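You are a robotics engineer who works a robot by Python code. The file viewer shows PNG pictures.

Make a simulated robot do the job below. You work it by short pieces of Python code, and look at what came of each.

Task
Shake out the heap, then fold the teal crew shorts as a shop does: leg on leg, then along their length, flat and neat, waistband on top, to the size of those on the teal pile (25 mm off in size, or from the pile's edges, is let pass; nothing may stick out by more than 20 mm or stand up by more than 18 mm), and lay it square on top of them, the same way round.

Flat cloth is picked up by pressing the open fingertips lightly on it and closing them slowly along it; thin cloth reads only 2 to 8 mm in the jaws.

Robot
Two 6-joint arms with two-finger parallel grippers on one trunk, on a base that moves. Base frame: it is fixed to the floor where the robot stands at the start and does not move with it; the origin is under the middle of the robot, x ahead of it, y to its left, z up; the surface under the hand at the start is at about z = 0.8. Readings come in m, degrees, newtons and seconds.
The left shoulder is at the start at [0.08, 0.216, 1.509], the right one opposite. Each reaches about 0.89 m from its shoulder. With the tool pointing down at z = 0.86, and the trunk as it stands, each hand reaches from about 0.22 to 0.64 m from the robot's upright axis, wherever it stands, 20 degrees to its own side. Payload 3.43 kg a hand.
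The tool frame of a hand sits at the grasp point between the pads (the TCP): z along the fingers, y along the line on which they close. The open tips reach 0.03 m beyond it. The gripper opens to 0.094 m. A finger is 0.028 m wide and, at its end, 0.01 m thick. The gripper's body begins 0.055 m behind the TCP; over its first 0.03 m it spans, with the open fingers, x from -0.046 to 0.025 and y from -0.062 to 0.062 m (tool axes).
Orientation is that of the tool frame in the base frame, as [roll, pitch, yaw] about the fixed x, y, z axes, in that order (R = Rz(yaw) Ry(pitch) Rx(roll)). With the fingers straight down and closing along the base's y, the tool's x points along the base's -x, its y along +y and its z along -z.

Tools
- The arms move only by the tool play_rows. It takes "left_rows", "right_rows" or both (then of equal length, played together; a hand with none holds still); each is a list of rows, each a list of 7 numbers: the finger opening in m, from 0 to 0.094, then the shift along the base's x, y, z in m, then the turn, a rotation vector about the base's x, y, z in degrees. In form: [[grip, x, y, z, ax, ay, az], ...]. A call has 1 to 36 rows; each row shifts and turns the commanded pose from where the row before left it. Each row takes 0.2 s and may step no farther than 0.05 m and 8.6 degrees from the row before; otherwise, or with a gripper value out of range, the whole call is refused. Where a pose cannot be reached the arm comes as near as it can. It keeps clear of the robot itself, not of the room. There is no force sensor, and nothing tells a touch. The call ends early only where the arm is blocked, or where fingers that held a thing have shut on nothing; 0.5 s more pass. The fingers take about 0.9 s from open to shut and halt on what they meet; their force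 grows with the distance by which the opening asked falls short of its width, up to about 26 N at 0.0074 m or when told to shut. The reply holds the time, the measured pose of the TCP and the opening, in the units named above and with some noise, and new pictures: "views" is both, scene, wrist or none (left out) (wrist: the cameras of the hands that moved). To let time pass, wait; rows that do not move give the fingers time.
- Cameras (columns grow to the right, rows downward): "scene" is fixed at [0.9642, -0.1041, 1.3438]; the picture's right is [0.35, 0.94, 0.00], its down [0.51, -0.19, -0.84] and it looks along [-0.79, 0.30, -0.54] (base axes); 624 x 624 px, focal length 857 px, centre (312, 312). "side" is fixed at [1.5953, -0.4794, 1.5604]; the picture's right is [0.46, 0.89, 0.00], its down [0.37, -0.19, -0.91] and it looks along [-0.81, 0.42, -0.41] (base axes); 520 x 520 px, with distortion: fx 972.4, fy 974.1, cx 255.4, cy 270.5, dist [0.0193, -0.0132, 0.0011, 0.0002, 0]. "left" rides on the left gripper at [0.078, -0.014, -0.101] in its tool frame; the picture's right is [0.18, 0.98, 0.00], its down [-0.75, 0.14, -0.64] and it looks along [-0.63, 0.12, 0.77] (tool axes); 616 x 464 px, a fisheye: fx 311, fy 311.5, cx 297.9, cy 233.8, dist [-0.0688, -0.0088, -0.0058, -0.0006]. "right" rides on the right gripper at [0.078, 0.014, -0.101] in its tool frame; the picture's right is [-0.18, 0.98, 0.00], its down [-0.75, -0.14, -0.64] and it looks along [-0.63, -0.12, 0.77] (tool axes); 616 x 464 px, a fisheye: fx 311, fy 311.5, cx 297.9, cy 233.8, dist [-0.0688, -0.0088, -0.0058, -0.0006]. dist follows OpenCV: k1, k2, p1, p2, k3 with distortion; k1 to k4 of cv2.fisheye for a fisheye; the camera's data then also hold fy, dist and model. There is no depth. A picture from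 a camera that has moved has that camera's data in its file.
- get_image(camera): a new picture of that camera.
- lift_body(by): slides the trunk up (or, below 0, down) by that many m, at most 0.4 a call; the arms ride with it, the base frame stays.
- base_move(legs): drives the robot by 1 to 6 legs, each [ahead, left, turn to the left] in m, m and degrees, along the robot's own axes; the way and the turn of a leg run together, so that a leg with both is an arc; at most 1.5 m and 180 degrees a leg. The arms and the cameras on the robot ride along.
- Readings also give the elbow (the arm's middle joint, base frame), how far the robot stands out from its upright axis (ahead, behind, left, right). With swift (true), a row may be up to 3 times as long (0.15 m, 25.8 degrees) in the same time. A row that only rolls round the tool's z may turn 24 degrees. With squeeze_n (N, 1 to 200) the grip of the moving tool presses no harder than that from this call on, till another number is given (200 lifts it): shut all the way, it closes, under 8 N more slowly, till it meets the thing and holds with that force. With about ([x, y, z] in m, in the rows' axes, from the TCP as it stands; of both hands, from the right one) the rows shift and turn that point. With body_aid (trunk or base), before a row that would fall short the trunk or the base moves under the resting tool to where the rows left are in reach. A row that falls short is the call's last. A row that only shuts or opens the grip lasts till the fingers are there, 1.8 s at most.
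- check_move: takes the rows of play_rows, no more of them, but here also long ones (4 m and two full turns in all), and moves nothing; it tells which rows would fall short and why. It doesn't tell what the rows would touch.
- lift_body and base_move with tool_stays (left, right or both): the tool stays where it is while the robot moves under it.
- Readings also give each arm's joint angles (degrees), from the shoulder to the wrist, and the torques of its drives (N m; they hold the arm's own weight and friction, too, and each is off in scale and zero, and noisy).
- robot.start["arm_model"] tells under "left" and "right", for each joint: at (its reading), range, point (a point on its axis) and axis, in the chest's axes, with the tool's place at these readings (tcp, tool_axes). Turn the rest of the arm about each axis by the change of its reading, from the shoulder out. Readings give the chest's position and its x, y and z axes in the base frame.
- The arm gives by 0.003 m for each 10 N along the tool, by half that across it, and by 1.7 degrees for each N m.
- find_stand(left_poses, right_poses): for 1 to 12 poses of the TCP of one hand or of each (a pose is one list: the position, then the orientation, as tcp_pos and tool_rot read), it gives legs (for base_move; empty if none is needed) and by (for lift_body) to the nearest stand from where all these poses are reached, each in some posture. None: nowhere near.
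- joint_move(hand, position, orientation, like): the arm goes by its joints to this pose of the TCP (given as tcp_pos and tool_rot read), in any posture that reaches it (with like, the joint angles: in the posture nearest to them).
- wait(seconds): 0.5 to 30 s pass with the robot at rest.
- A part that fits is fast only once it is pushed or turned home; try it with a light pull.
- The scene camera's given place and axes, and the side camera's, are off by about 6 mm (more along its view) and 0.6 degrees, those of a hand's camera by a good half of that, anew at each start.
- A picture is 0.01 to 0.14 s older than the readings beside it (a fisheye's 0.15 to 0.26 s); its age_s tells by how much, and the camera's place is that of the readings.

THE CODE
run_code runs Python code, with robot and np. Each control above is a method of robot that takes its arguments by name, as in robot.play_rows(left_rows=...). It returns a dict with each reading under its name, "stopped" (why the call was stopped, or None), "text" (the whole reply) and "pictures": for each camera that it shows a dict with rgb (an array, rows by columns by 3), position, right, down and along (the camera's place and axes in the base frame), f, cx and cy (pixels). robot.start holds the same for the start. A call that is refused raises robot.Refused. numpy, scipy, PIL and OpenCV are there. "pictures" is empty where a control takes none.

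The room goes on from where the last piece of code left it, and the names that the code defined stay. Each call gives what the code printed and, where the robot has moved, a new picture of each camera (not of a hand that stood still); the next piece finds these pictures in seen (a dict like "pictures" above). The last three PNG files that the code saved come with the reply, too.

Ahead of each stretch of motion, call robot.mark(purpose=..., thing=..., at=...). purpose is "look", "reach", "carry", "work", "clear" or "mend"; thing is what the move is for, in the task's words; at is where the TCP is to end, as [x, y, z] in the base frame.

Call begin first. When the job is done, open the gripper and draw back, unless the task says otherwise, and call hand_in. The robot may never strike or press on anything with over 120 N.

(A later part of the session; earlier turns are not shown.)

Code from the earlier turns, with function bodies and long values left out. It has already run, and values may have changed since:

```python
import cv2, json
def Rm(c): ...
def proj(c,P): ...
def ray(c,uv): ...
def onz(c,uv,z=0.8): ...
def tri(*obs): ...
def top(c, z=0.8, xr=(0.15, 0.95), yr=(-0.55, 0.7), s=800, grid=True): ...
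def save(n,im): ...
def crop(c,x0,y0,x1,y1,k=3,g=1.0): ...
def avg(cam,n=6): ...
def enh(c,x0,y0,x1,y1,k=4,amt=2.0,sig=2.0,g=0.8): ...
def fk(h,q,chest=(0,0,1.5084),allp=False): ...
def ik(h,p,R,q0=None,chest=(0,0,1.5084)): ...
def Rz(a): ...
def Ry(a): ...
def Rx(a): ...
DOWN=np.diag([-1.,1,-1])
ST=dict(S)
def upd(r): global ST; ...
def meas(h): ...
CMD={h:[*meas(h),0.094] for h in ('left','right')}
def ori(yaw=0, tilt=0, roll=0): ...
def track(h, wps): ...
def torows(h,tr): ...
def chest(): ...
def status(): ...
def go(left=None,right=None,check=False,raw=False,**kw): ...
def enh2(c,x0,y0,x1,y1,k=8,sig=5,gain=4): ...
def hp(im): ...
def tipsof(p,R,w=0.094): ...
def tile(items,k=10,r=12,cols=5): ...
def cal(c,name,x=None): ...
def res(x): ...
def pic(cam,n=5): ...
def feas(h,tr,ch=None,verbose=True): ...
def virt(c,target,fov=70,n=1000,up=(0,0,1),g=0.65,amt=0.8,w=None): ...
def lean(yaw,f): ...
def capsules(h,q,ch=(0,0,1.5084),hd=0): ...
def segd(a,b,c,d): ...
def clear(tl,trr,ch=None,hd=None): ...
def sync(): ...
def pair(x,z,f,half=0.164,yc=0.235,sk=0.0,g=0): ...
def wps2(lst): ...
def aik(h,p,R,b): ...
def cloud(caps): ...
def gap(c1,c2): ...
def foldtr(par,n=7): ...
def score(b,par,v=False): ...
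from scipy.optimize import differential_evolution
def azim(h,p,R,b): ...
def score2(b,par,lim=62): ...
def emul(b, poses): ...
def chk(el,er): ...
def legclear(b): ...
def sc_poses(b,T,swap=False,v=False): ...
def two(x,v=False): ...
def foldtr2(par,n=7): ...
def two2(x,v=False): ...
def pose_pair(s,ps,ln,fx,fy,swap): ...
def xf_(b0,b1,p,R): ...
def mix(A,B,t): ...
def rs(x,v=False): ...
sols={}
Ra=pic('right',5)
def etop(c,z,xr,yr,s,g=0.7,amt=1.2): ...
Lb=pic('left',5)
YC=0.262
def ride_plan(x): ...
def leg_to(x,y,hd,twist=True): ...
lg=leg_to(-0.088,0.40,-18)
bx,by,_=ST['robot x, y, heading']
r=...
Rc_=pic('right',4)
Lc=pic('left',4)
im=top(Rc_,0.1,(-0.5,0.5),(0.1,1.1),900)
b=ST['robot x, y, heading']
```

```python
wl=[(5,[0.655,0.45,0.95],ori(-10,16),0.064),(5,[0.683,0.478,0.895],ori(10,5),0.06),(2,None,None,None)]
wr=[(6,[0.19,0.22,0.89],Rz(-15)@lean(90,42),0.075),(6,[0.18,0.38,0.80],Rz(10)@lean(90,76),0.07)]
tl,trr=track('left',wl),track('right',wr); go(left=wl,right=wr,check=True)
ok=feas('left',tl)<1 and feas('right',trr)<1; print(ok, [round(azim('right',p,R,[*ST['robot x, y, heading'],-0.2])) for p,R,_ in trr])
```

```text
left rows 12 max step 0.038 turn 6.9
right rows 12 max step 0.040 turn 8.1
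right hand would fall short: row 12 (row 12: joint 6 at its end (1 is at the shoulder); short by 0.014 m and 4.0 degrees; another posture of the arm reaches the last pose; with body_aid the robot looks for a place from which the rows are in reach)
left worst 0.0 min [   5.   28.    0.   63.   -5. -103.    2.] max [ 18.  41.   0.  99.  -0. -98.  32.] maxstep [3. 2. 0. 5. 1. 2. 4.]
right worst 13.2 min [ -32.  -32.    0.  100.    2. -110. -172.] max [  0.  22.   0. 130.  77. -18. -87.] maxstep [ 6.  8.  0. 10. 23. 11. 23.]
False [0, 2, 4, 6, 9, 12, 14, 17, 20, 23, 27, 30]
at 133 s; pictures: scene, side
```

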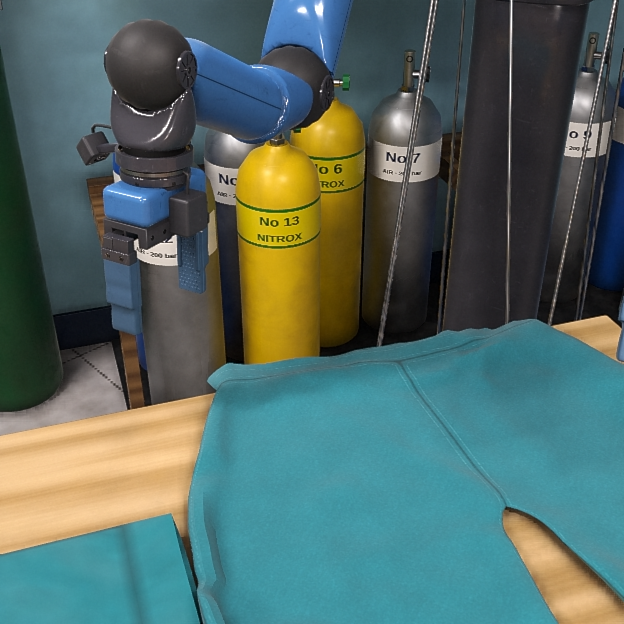

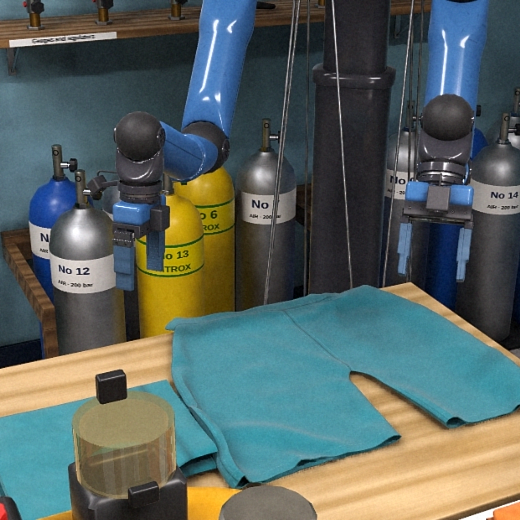

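```python
def jt(h,seq,q0=None):
    # seq: list of (base,(p,R)); prints joints along interpolated path
    q=np.array(ST[h+'_joint angles'] if q0 is None else q0,float); prev=None
    for b,(p,R) in seq:
        Rb=Rz(b[2]); cur=(Rb.T@(p-np.array([b[0],b[1],1.5084+b[3]])),Rb.T@R); w=0
        for t in ([1] if prev is None else np.linspace(0.15,1,7)):
            pp,RR=cur if prev is None else mix(prev,cur,t); q,e=ik(h,pp,RR,q,(0,0,0)); w=max(w,e)
        print(h,np.round(p,3),q.round(),'err %.1f'%w); prev=cur
B0=[*ST['robot x, y, heading'],-0.2]; B1=[B0[0],B0[1]-0.245,B0[2],-0.2]
A_=np.array
for ps in (0,8):
  jt('right',[(B0,meas('right')),(B0,(A_([0.19,0.22,0.89]),Rz(-15)@lean(90,35))),(B0,(A_([0.20,0.385,0.835]),Rz(ps)@lean(90,52))),(B0,(A_([0.255,0.395,0.82]),Rz(ps)@lean(90,52))),
   (B0,(A_([0.245,0.425,0.835]),Rz(ps)@lean(80,52))),(B0,(A_([0.245,0.385,0.915]),Rz(0)@lean(0,58))),(B1,(A_([0.245,0.14,0.915]),Rz(0)@lean(0,58))),(B1,(A_([0.245,0.10,0.83]),Rz(-ps)@lean(-90,52))),(B1,(A_([0.205,0.10,0.86]),Rz(-ps)@lean(-90,52)))])
jt('left',[(B0,meas('left')),(B0,(A_([0.69,0.478,0.835]),ori(10,5))),(B0,(A_([0.675,0.545,0.87]),ori(0,5))),(B0,(A_([0.675,0.385,1.05]),Ry(-25)@Rx(-22)@DOWN)),(B1,(A_([0.675,0.14,1.05]),Ry(-25)@Rx(-22)@DOWN)),(B1,(A_([0.68,-0.015,0.84]),Ry(-30)@Rx(-40)@DOWN))])
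```

```text
right [0.24 0.01 0.92] [   2.   30.    0.   87.   -0. -111.  -84.] err 0.0
right [0.19 0.22 0.89] [ -13.  -12.    0.  129.    7.  -83. -101.] err 0.0
right [0.2   0.385 0.835] [-45. -26.   0. 122.  -5. -44. -84.] err 0.0
right [0.255 0.395 0.82 ] [-46. -17.   0. 113.  -6. -44. -82.] err 0.0
right [0.245 0.425 0.835] [-54. -18.   0. 116. -14. -48. -63.] err 0.0
right [0.245 0.385 0.915] [-44. -20.   0. 129.  -4. -51.   4.] err 0.0
right [0.245 0.14  0.915] [-44. -20.   0. 129.  -4. -51.   4.] err 0.0
right [0.245 0.1   0.83 ] [-34. -19.   0. 116.   7. -45.  81.] err 0.0
right [0.205 0.1   0.86 ] [-33. -25.   0. 126.   8. -49.  80.] err 0.0
right [0.24 0.01 0.92] [   2.   30.    0.   87.   -0. -111.  -84.] err 0.0
right [0.19 0.22 0.89] [ -13.  -12.    0.  129.    7.  -83. -101.] err 0.0
right [0.2   0.385 0.835] [ -38.  -26.    0.  122.   12.  -45. -105.] err 0.0
right [0.255 0.395 0.82 ] [ -41.  -17.    0.  113.    9.  -44. -101.] err 0.0
right [0.245 0.425 0.835] [-48. -18.   0. 117.   1. -46. -81.] err 0.0
right [0.245 0.385 0.915] [-44. -20.   0. 129.  -4. -51.   4.] err 0.0
right [0.245 0.14  0.915] [-44. -20.   0. 129.  -4. -51.   4.] err 0.0
right [0.245 0.1   0.83 ] [-40. -19.   0. 116.  -8. -46. 100.] err 0.0
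right [0.205 0.1   0.86 ] [-40. -25.   0. 126.  -7. -49.  99.] err 0.0
left [0.577 0.333 0.998] [  2.  27.   0. 101.   1. -96.  -1.] err 0.0
left [0.69  0.478 0.835] [ 18.  42.   0.  50.  -3. -88.  32.] err 0.0
left [0.675 0.545 0.87 ] [  25.   34.    0.   71.   -1. -100.   16.] err 0.0
left [0.675 0.385 1.05 ] [ 14.  39.   0.  91.   9. -98.  26.] err 0.0
left [0.675 0.14  1.05 ] [ 14.  39.   0.  91.   9. -98.  26.] err 0.0
left [ 0.68  -0.015  0.84 ] [  5.  43.   0.  36.  30. -38.   7.] err 0.0
at 133 s; pictures: none, as the robot has not moved
```

```python
wl=[(5,[0.655,0.45,0.95],ori(-10,16),0.064),(5,[0.683,0.478,0.895],ori(10,5),0.06),(1,None,None,None)]
wr=[(6,[0.19,0.22,0.895],Rz(-15)@lean(90,35),0.094),(5,[0.195,0.385,0.84],Rz(6)@lean(90,52),0.094)]
tl,trr=track('left',wl),track('right',wr)
if feas('left',tl)<1 and feas('right',trr)<1:
    robot.mark(purpose='reach',thing='left hem corner and waist corner of the teal crew shorts',at=[0.683,0.478,0.895])
    r=go(left=wl,right=wr)
    Rd=pic('right',4); Ld=pic('left',4); Sc=pic('scene',3); Sd=pic('side',3)
    im,v1=virt(Rd,[0.26,0.40,0.80],70,900,g=0.6); save('a',im); save('b',etop(Ld,0.807,(0.58,0.78),(0.36,0.56),4000)); save('c',enh(Sc,420,290,624,380,5,1.0))
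```

```text
left worst 0.0 min [   5.   28.    0.   63.   -5. -103.    2.] max [ 18.  41.   0.  99.  -0. -98.  32.] maxstep [3. 2. 0. 5. 1. 2. 4.]
right worst 0.0 min [ -39.  -27.    0.   99.    1. -110. -102.] max [  1.  22.   0. 131.  10. -45. -87.] maxstep [ 6.  7.  0. 10.  2.  8.  3.]
left pos [0.68  0.478 0.898] rot [-179.9, 5.3, -169.9] grip 0.0612 err mm [-3.  0.  3.] q [17.8, 40.3, 0.0, 64.7, -2.8, -100.5, 32.3]
right pos [0.1938 0.3847 0.8416] rot [-127.8, 0.1, -83.9] grip 0.0939 err mm [-1.2 -0.3  1.6] q [-39.1, -27.4, 0.0, 123.6, 8.7, -44.7, -100.8]
t 136.8 chest [-0.0733, 0.588, 1.3083] base [-0.0728, 0.5864, -40.7]
at 137 s; pictures: scene, right, left, side, a.png, b.png, c.png
```

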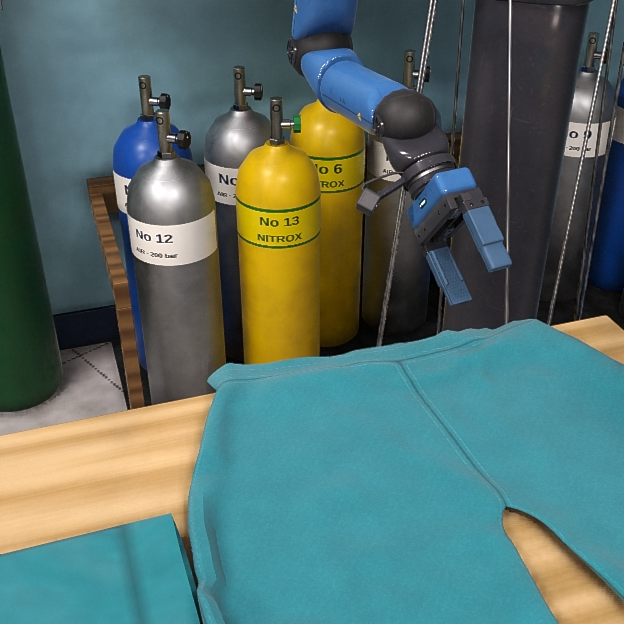

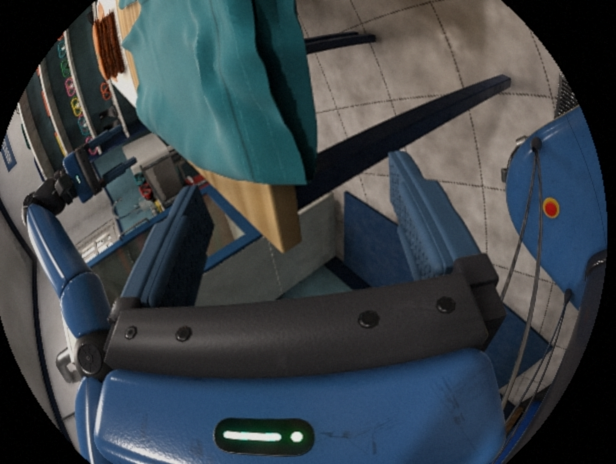

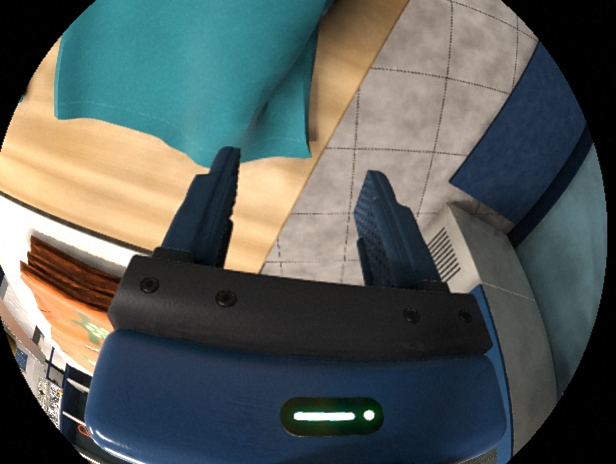

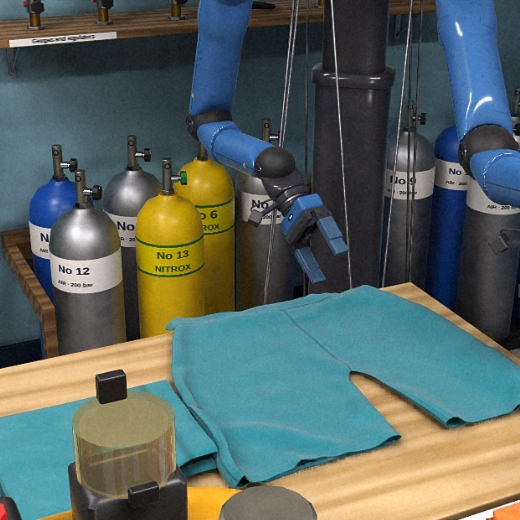

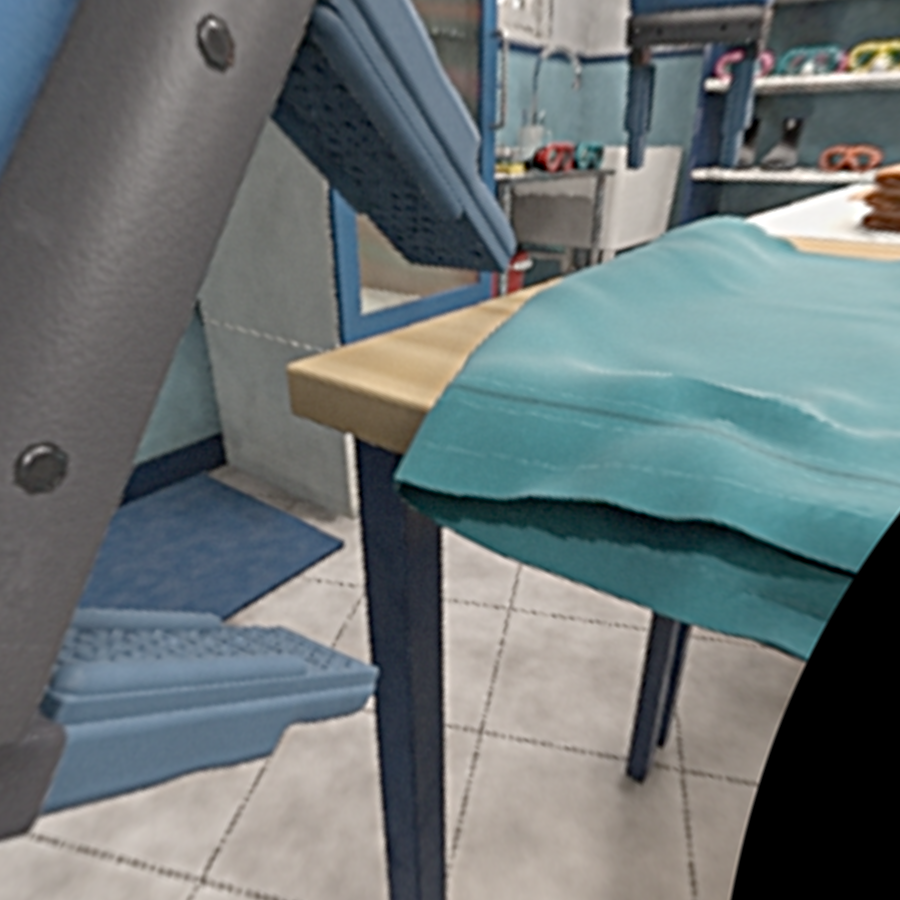

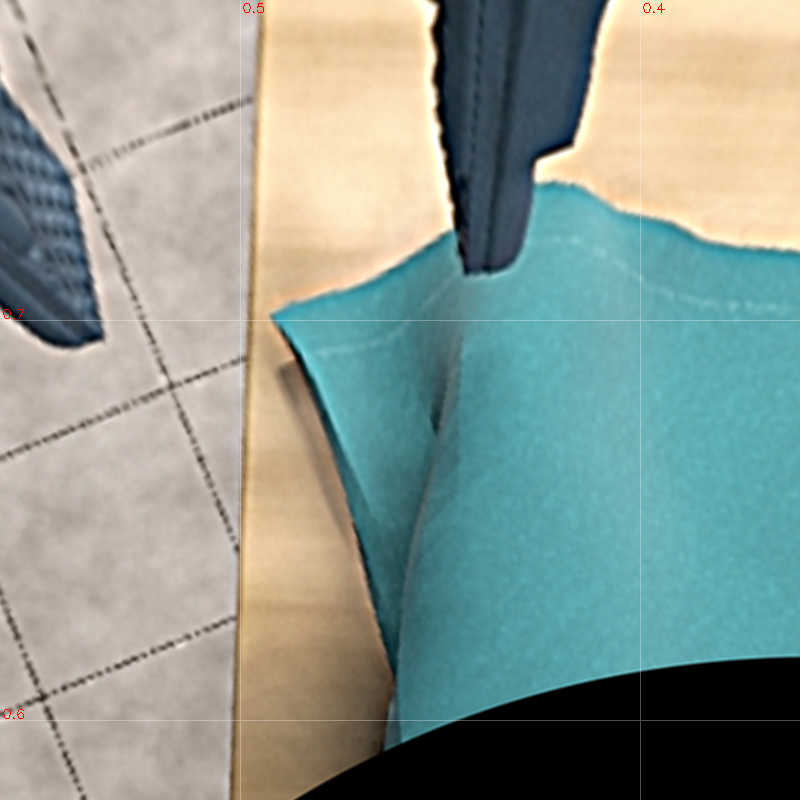

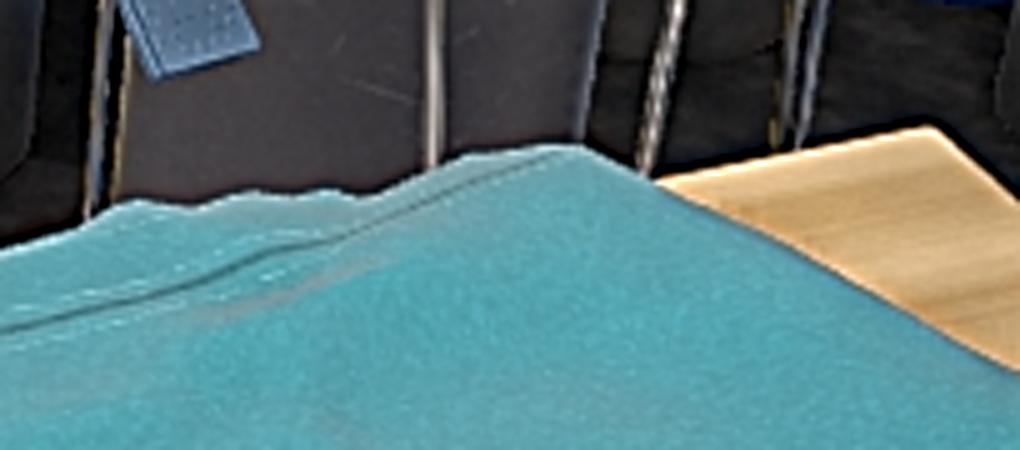

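```python
print('seam end',tri((v1,(449,385)),(Sc,(535.5,320.5))))
print('table corner',onz(v1,(290,366),0.8), 'edge',onz(v1,(425,410),0.8))
for uv in [(397,485),(600,500),(700,520),(850,570),(480,552),(640,610),(800,655)]:
    d=ray(v1,uv); print(uv,[ (v1['position']+d*(x-v1['position'][0])/d[0]).round(3) for x in (0.245,0.26,0.275)])
print('tip',tri((v1,(397,485)),(Ra,(502,262))))
print('hem corner',tri((Ld,(311,157)),(Lb,(321,107)),(Lc,(513,77))))
save('a',enh(Rc_,440,230,560,370,7,1.0,2,0.6)); save('b',enh(Ra,440,150,560,290,7,1.0,2,0.6))
```

```text
seam end (array([0.28700232, 0.41987157, 0.80926814]), [0.00015910041339832386, 0.0001591004133986061])
table corner [0.28697613 0.50299432 0.8       ] edge [0.2813848  0.42626338 0.8       ]
(397, 485) [array([0.245, 0.409, 0.791]), array([0.26 , 0.422, 0.78 ]), array([0.275, 0.435, 0.769])]
(600, 500) [array([0.245, 0.344, 0.808]), array([0.26 , 0.35 , 0.799]), array([0.275, 0.356, 0.79 ])]
(700, 520) [array([0.245, 0.321, 0.811]), array([0.26 , 0.324, 0.802]), array([0.275, 0.327, 0.794])]
(850, 570) [array([0.245, 0.292, 0.81 ]), array([0.26 , 0.291, 0.801]), array([0.275, 0.291, 0.792])]
(480, 552) [array([0.245, 0.379, 0.779]), array([0.26 , 0.388, 0.767]), array([0.275, 0.398, 0.754])]
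(640, 610) [array([0.245, 0.331, 0.781]), array([0.26 , 0.335, 0.769]), array([0.275, 0.339, 0.757])]
(800, 655) [array([0.245, 0.295, 0.786]), array([0.26 , 0.295, 0.774]), array([0.275, 0.295, 0.763])]
tip (array([0.27257823, 0.43580792, 0.77349821]), [0.0034335101971225595, 0.003433510197122508])
hem corner (array([0.69967815, 0.48944194, 0.81147112]), [0.002063105708560098, 0.0005134380740068941, 0.0025553890030269523])
at 137 s; pictures: a.png, b.png
```

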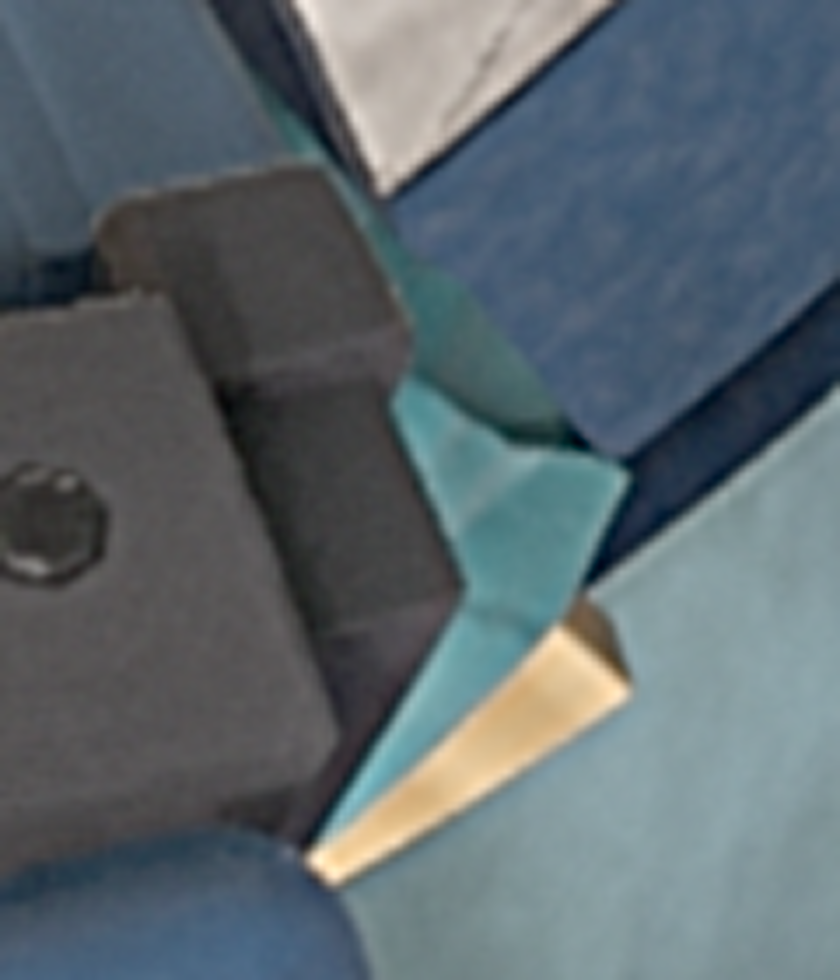

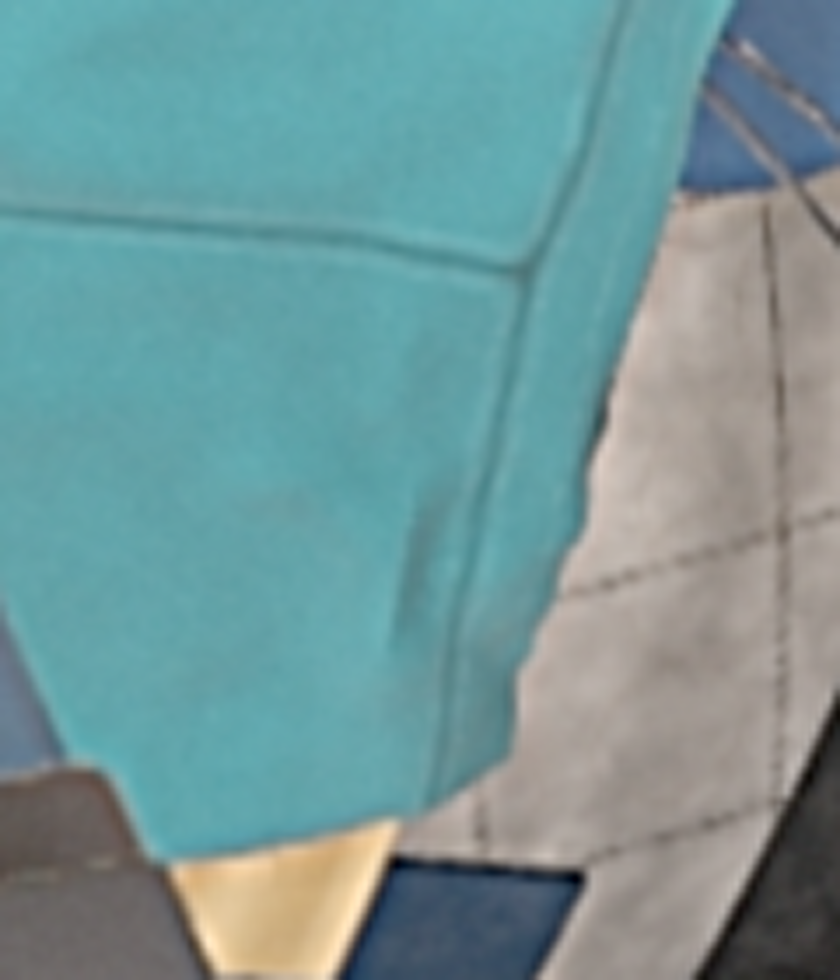

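```python
Rn=Rz(1)@lean(90,67)
wr=[(3,[0.205,0.401,0.802],Rn,0.094),(4,[0.262,0.402,0.80],Rn,0.094)]
wl=[(4,[0.688,0.489,0.858],ori(5,4),0.048),(3,[0.688,0.479,0.8375],None,None)]
tl,trr=track('left',wl),track('right',wr)
if feas('left',tl)<1 and feas('right',trr)<1:
    robot.mark(purpose='reach',thing='left hem corner and waist corner of the teal crew shorts',at=[0.688,0.479,0.835])
    r=go(left=wl,right=wr)
    Rd=pic('right',2); Ld=pic('left',2)
    im,v1=virt(Rd,[0.27,0.40,0.79],70,800,g=0.55); save('a',im); save('b',crop(Ld,170,60,450,280,4,0.55))
```

```text
left worst 0.0 min [ 19.  41.   0.  51.  -2. -98.  26.] max [ 20.  42.   0.  61.  -2. -89.  30.] maxstep [0. 1. 0. 2. 0. 2. 2.]
right worst 0.0 min [-49. -28.   0. 102. -27. -33. -94.] max [-43. -19.   0. 118.   3. -15. -61.] maxstep [ 4.  3.  0.  5. 19. 10. 21.]
left pos [0.6849 0.4793 0.8408] rot [179.9, 4.1, -175.0] grip 0.0483 err mm [-3.1  0.3  3.3] q [18.4, 41.3, 0.0, 52.6, -1.9, -90.3, 27.1]
right pos [0.26   0.4016 0.8023] rot [-112.9, 0.1, -88.8] grip 0.0939 err mm [-2.  -0.4  2.3] q [-47.0, -19.4, 0.0, 103.1, -16.3, -17.3, -72.3]
t 138.8 chest [-0.0734, 0.588, 1.3083] base [-0.0728, 0.5864, -40.7]
at 139 s; pictures: scene, right, left, side, a.png, b.png
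```

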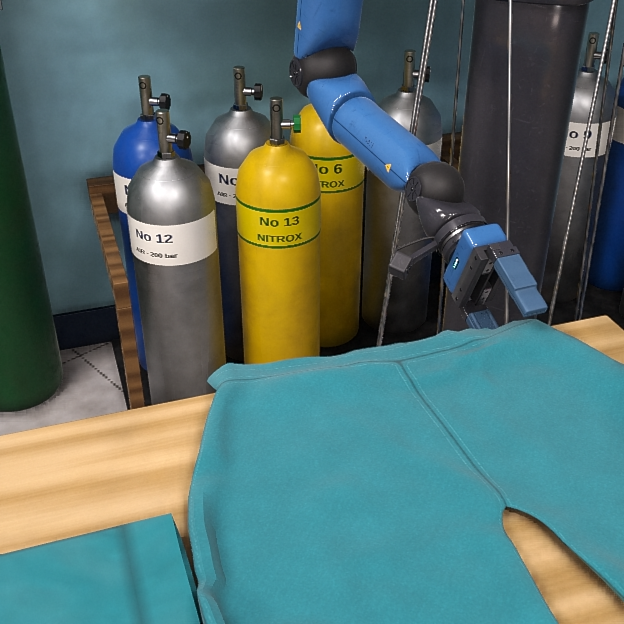

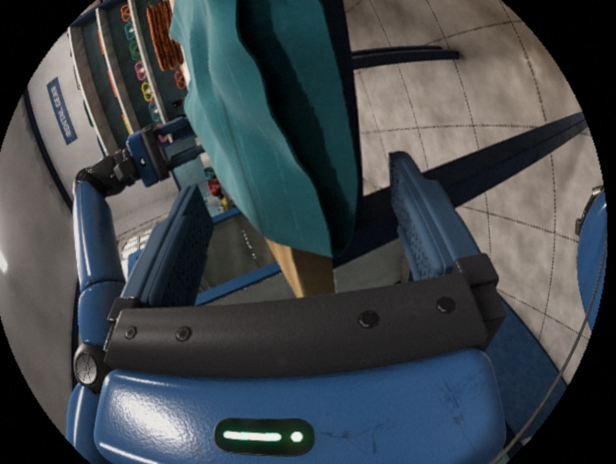

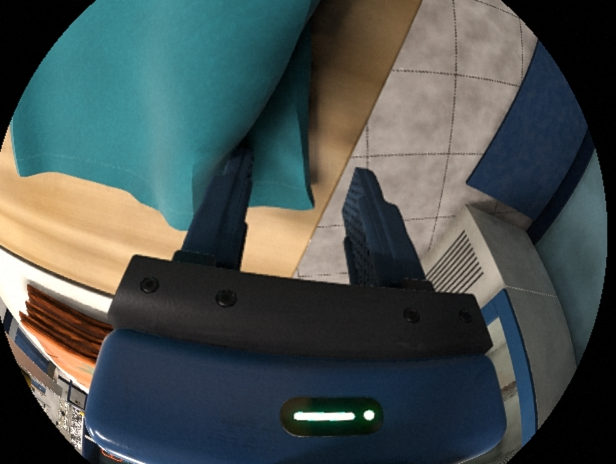

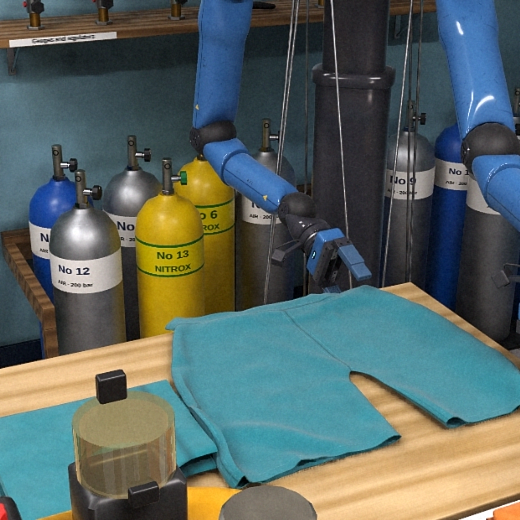

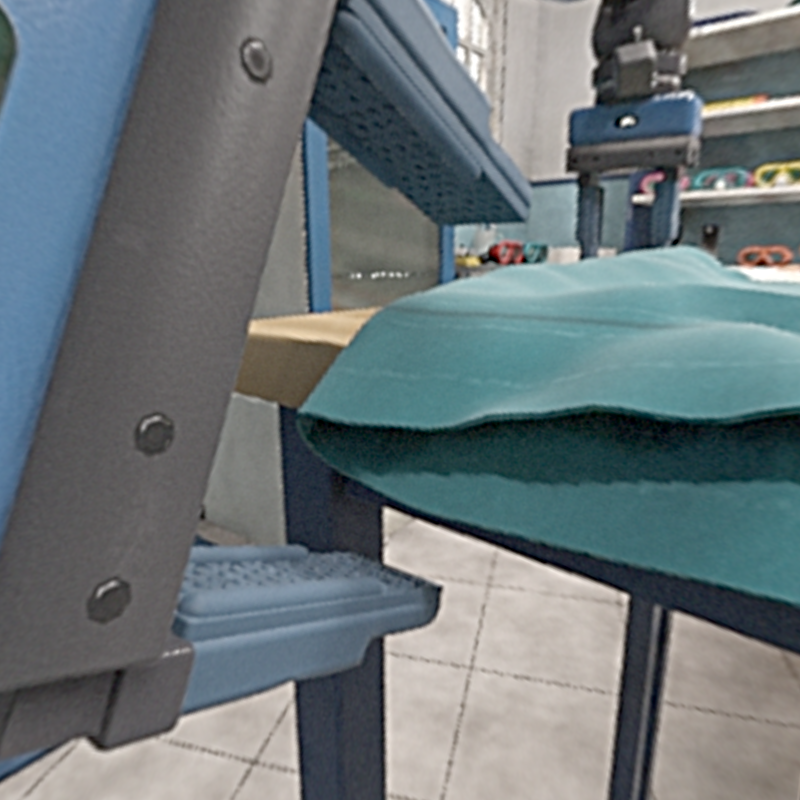

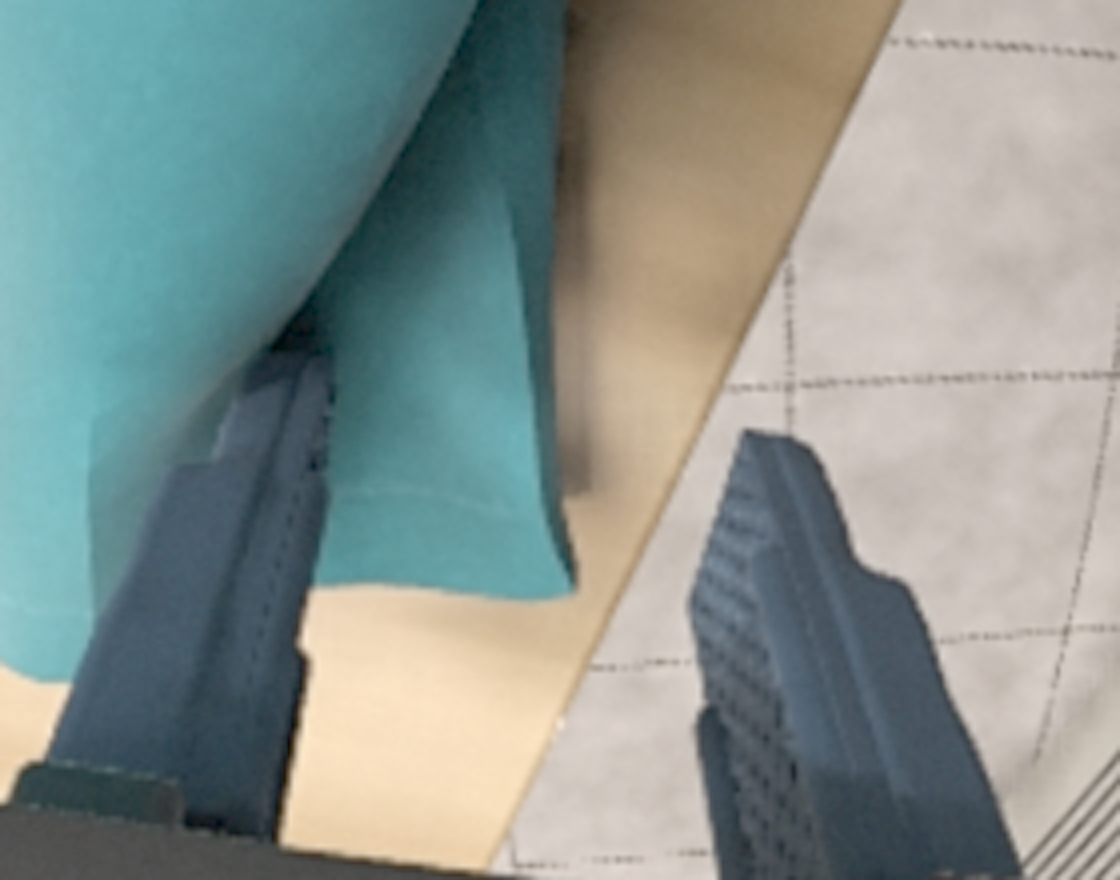

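```python
sync()
pl=CMD['left'][0]
wl=[(2,[pl[0],0.479,0.8335],None,0.048),(6,[pl[0],0.480,0.834],None,0.0),(2,None,None,0)]
wr=[(8,[0.2485,0.403,0.8145],None,0.0),(2,None,None,0)]
r=go(left=wl,right=wr)
Rd=pic('right',2); Ld=pic('left',2)
im,v1=virt(Rd,[0.27,0.40,0.80],70,800,g=0.55); save('a',im); save('b',crop(Ld,170,60,450,280,4,0.55))
```

```text
left pos [0.6853 0.4798 0.8341] rot [-180.0, 4.0, -175.0] grip 0.0084 err mm [ 0.4 -0.2  0.1] q [18.5, 41.5, 0.0, 51.1, -1.8, -89.0, 27.1]
right pos [0.2483 0.4028 0.8143] rot [-113.0, 0.2, -88.8] grip 0.0038 err mm [-0.2 -0.2 -0.2] q [-47.7, -21.6, 0.0, 106.8, -16.6, -19.0, -71.8]
t 146.4 chest [-0.0736, 0.588, 1.3083] base [-0.0728, 0.5864, -40.7]
at 146 s; pictures: scene, right, left, side, a.png, b.png
```

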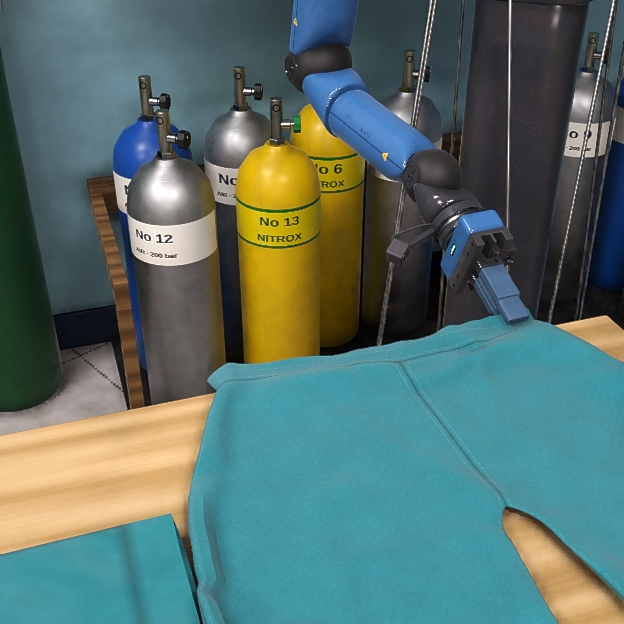

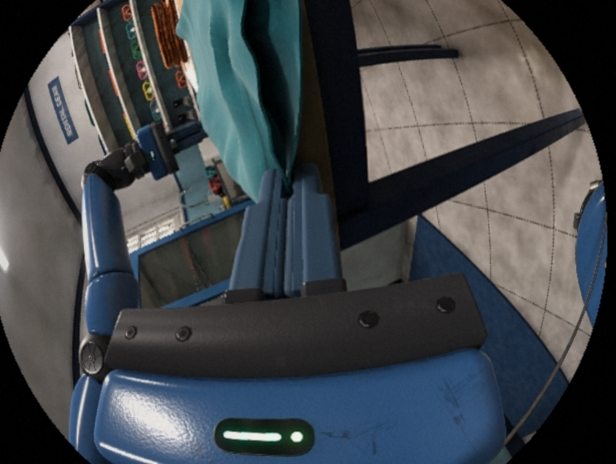

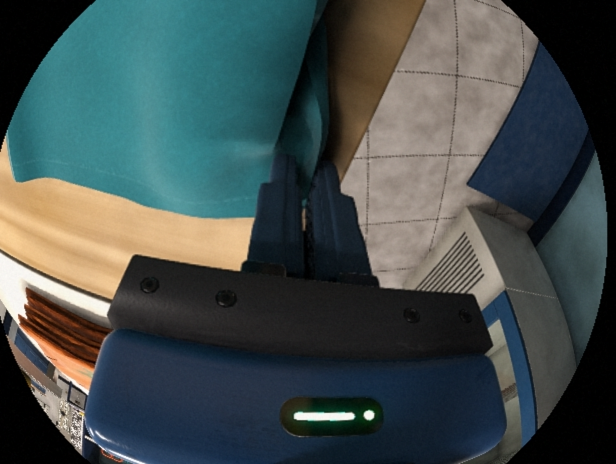

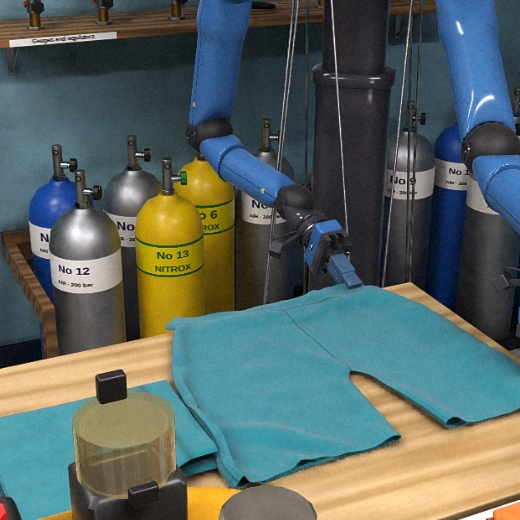

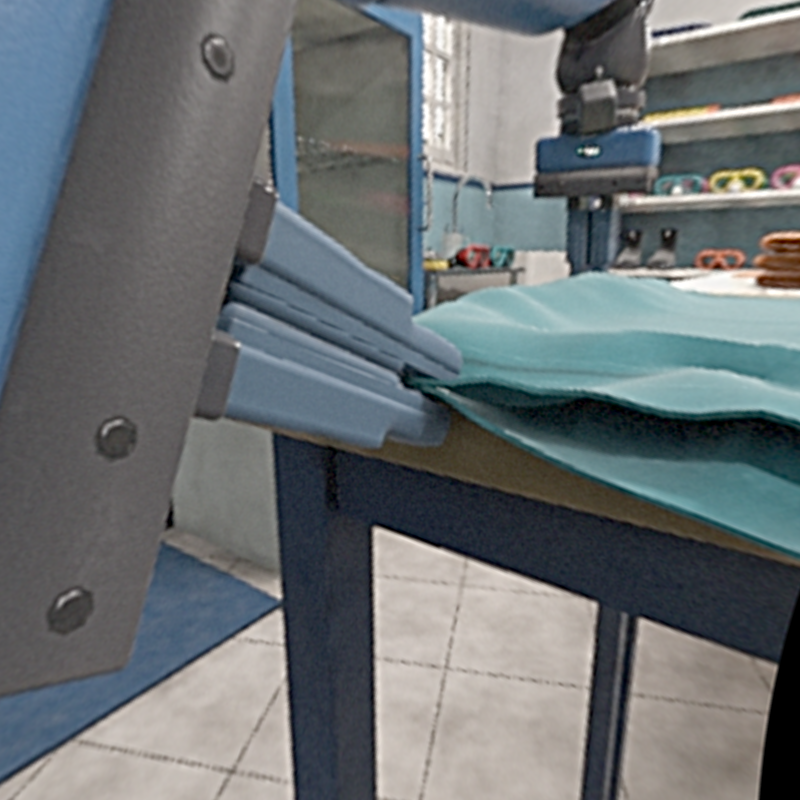

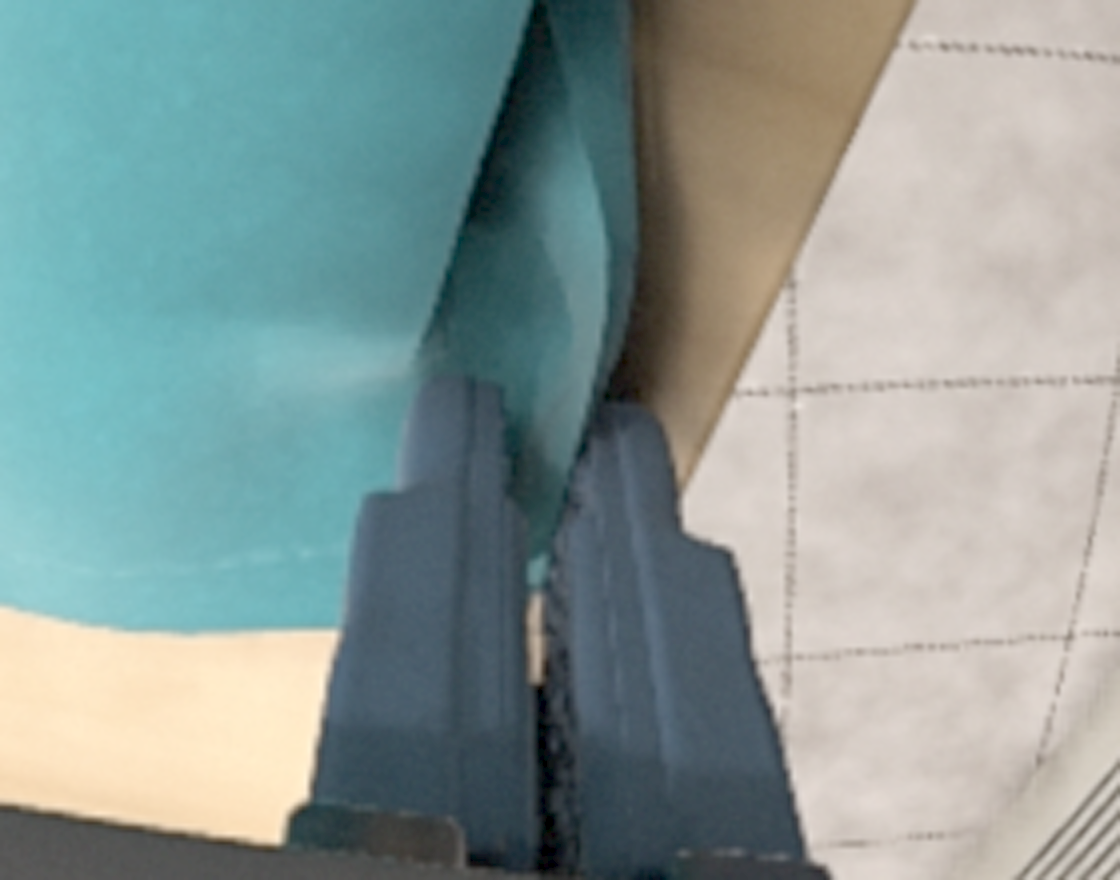

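```python
wl=[(3,[0.683,0.497,0.862],ori(2,5),0),(5,[0.673,0.540,0.885],ori(0,6),0)]
wr=[(3,[0.248,0.404,0.83],Rz(1)@lean(88,64),0),(5,[0.242,0.432,0.848],Rz(2)@lean(78,61),0)]
tl,trr=track('left',wl),track('right',wr); go(left=wl,right=wr,check=True)
if feas('left',tl)<1 and feas('right',trr)<1:
    robot.mark(purpose='work',thing='fold the teal crew shorts leg on leg',at=[0.673,0.54,0.885])
    r=go(left=wl,right=wr)
    Rd=pic('right',2); Ld=pic('left',2); Sd=pic('side',3); Sc=pic('scene',3)
    save('a',etop(Sd,0.807,(0.2,0.8),(-0.12,0.58),1400)); save('b',etop(Sc,0.807,(0.2,0.65),(-0.12,0.55),1500))
```

```text
left rows 8 max step 0.012 turn 1.0
right rows 8 max step 0.009 turn 2.0
every row is in reach
left worst 0.0 min [  19.   34.    0.   55.   -2. -102.   16.] max [ 24.  40.   0.  73.  -2. -91.  26.] maxstep [1. 1. 0. 3. 0. 2. 2.]
right worst 0.0 min [-55. -22.   0. 108. -18. -36. -74.] max [-48. -21.   0. 116. -12. -22. -58.] maxstep [2. 0. 0. 2. 2. 3. 4.]
left pos [0.6729 0.5404 0.8848] rot [-179.7, 5.9, -179.9] grip 0.0027 err mm [-0.1  0.4 -0.2] q [23.8, 34.0, 0.0, 73.5, -1.5, -101.7, 16.6]
right pos [0.2425 0.4324 0.8476] rot [-119.5, 10.5, -94.0] grip 0.0038 err mm [ 0.5  0.4 -0.4] q [-54.6, -21.2, 0.0, 116.0, -18.3, -35.6, -57.0]
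t 148.4 chest [-0.0733, 0.5883, 1.3083] base [-0.0729, 0.5864, -40.7]
at 149 s; pictures: scene, right, left, side, a.png, b.png
```

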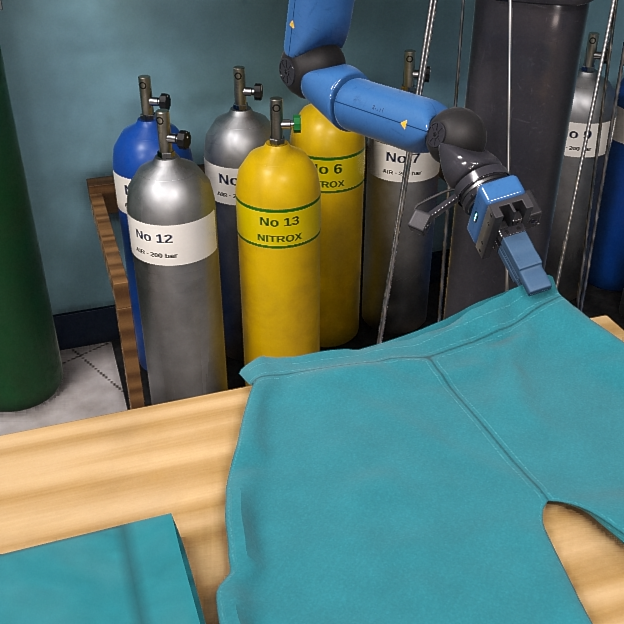

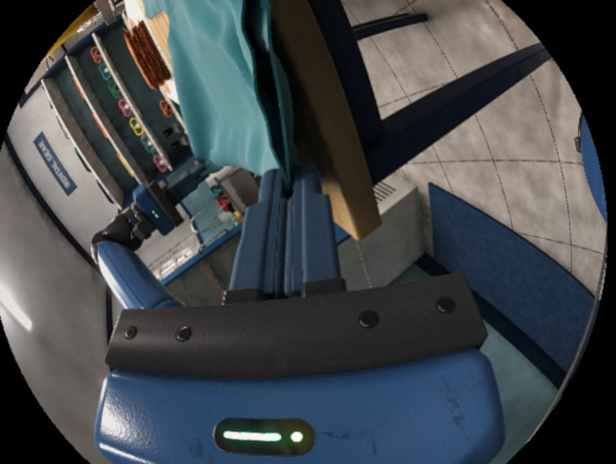

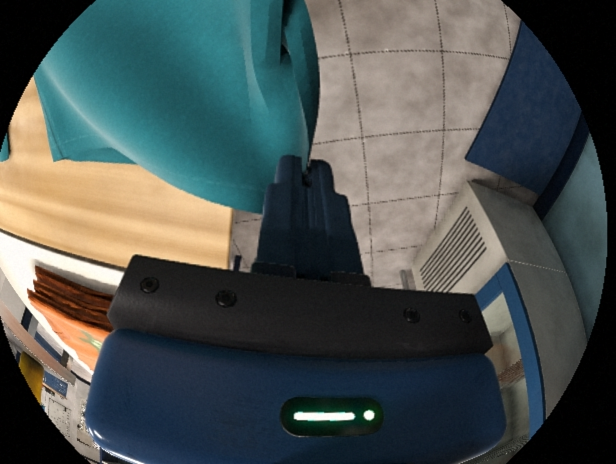

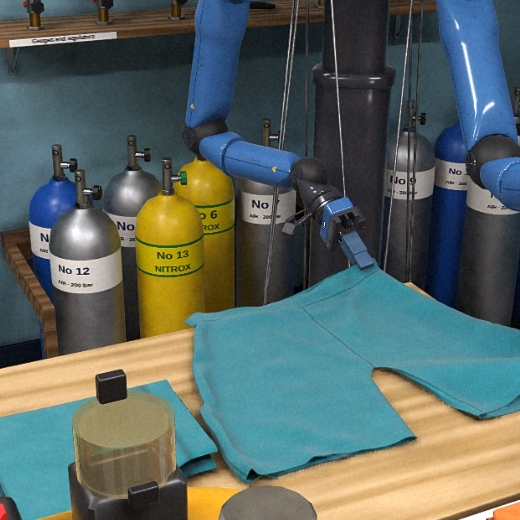

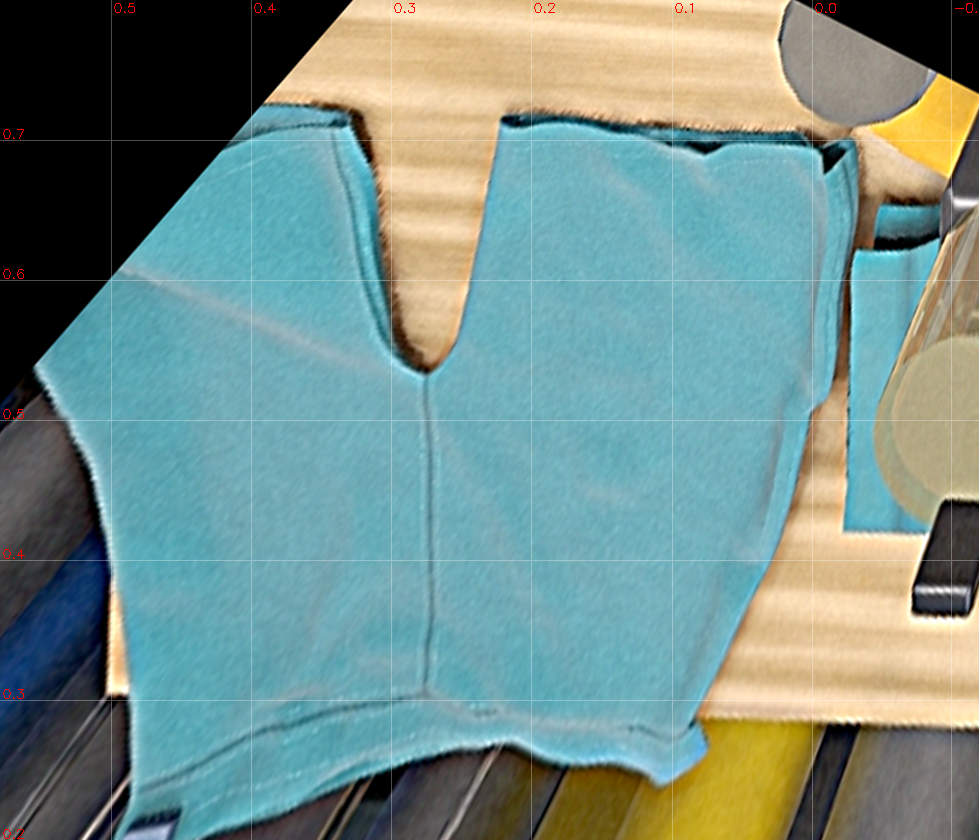

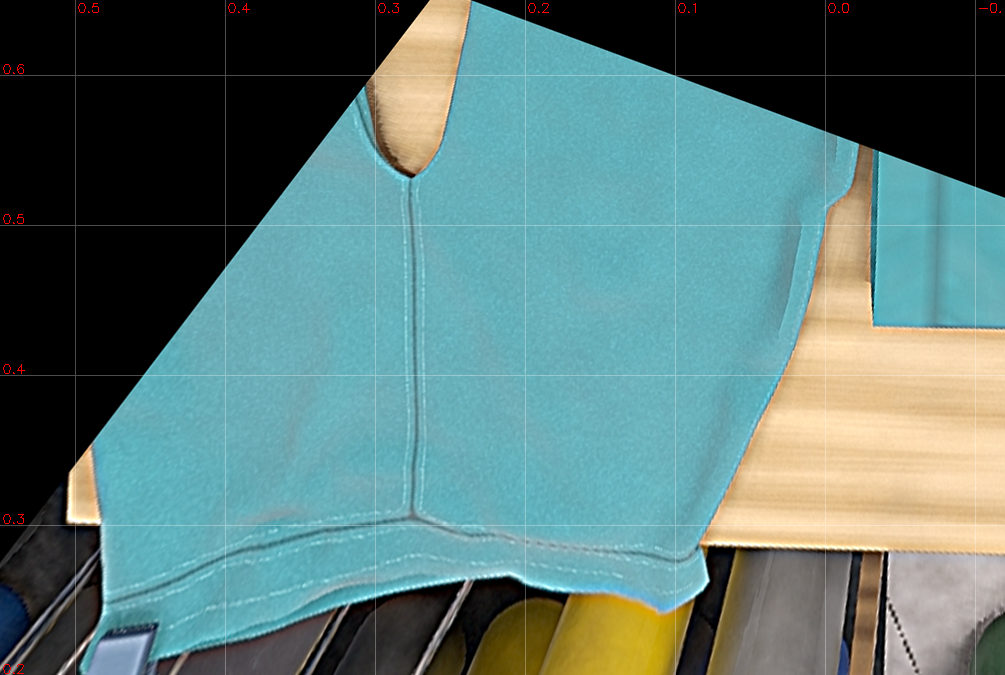

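```python
Ld=pic('left',8); Rd=pic('right',6)
save('a',enh(Ld,230,60,380,250,6,1.0,2,0.5)); im,v1=virt(Rd,[0.67,0.54,0.86],30,700,w=1000,g=0.55); save('b',im)
```

```text
at 149 s; pictures: a.png, b.png
```

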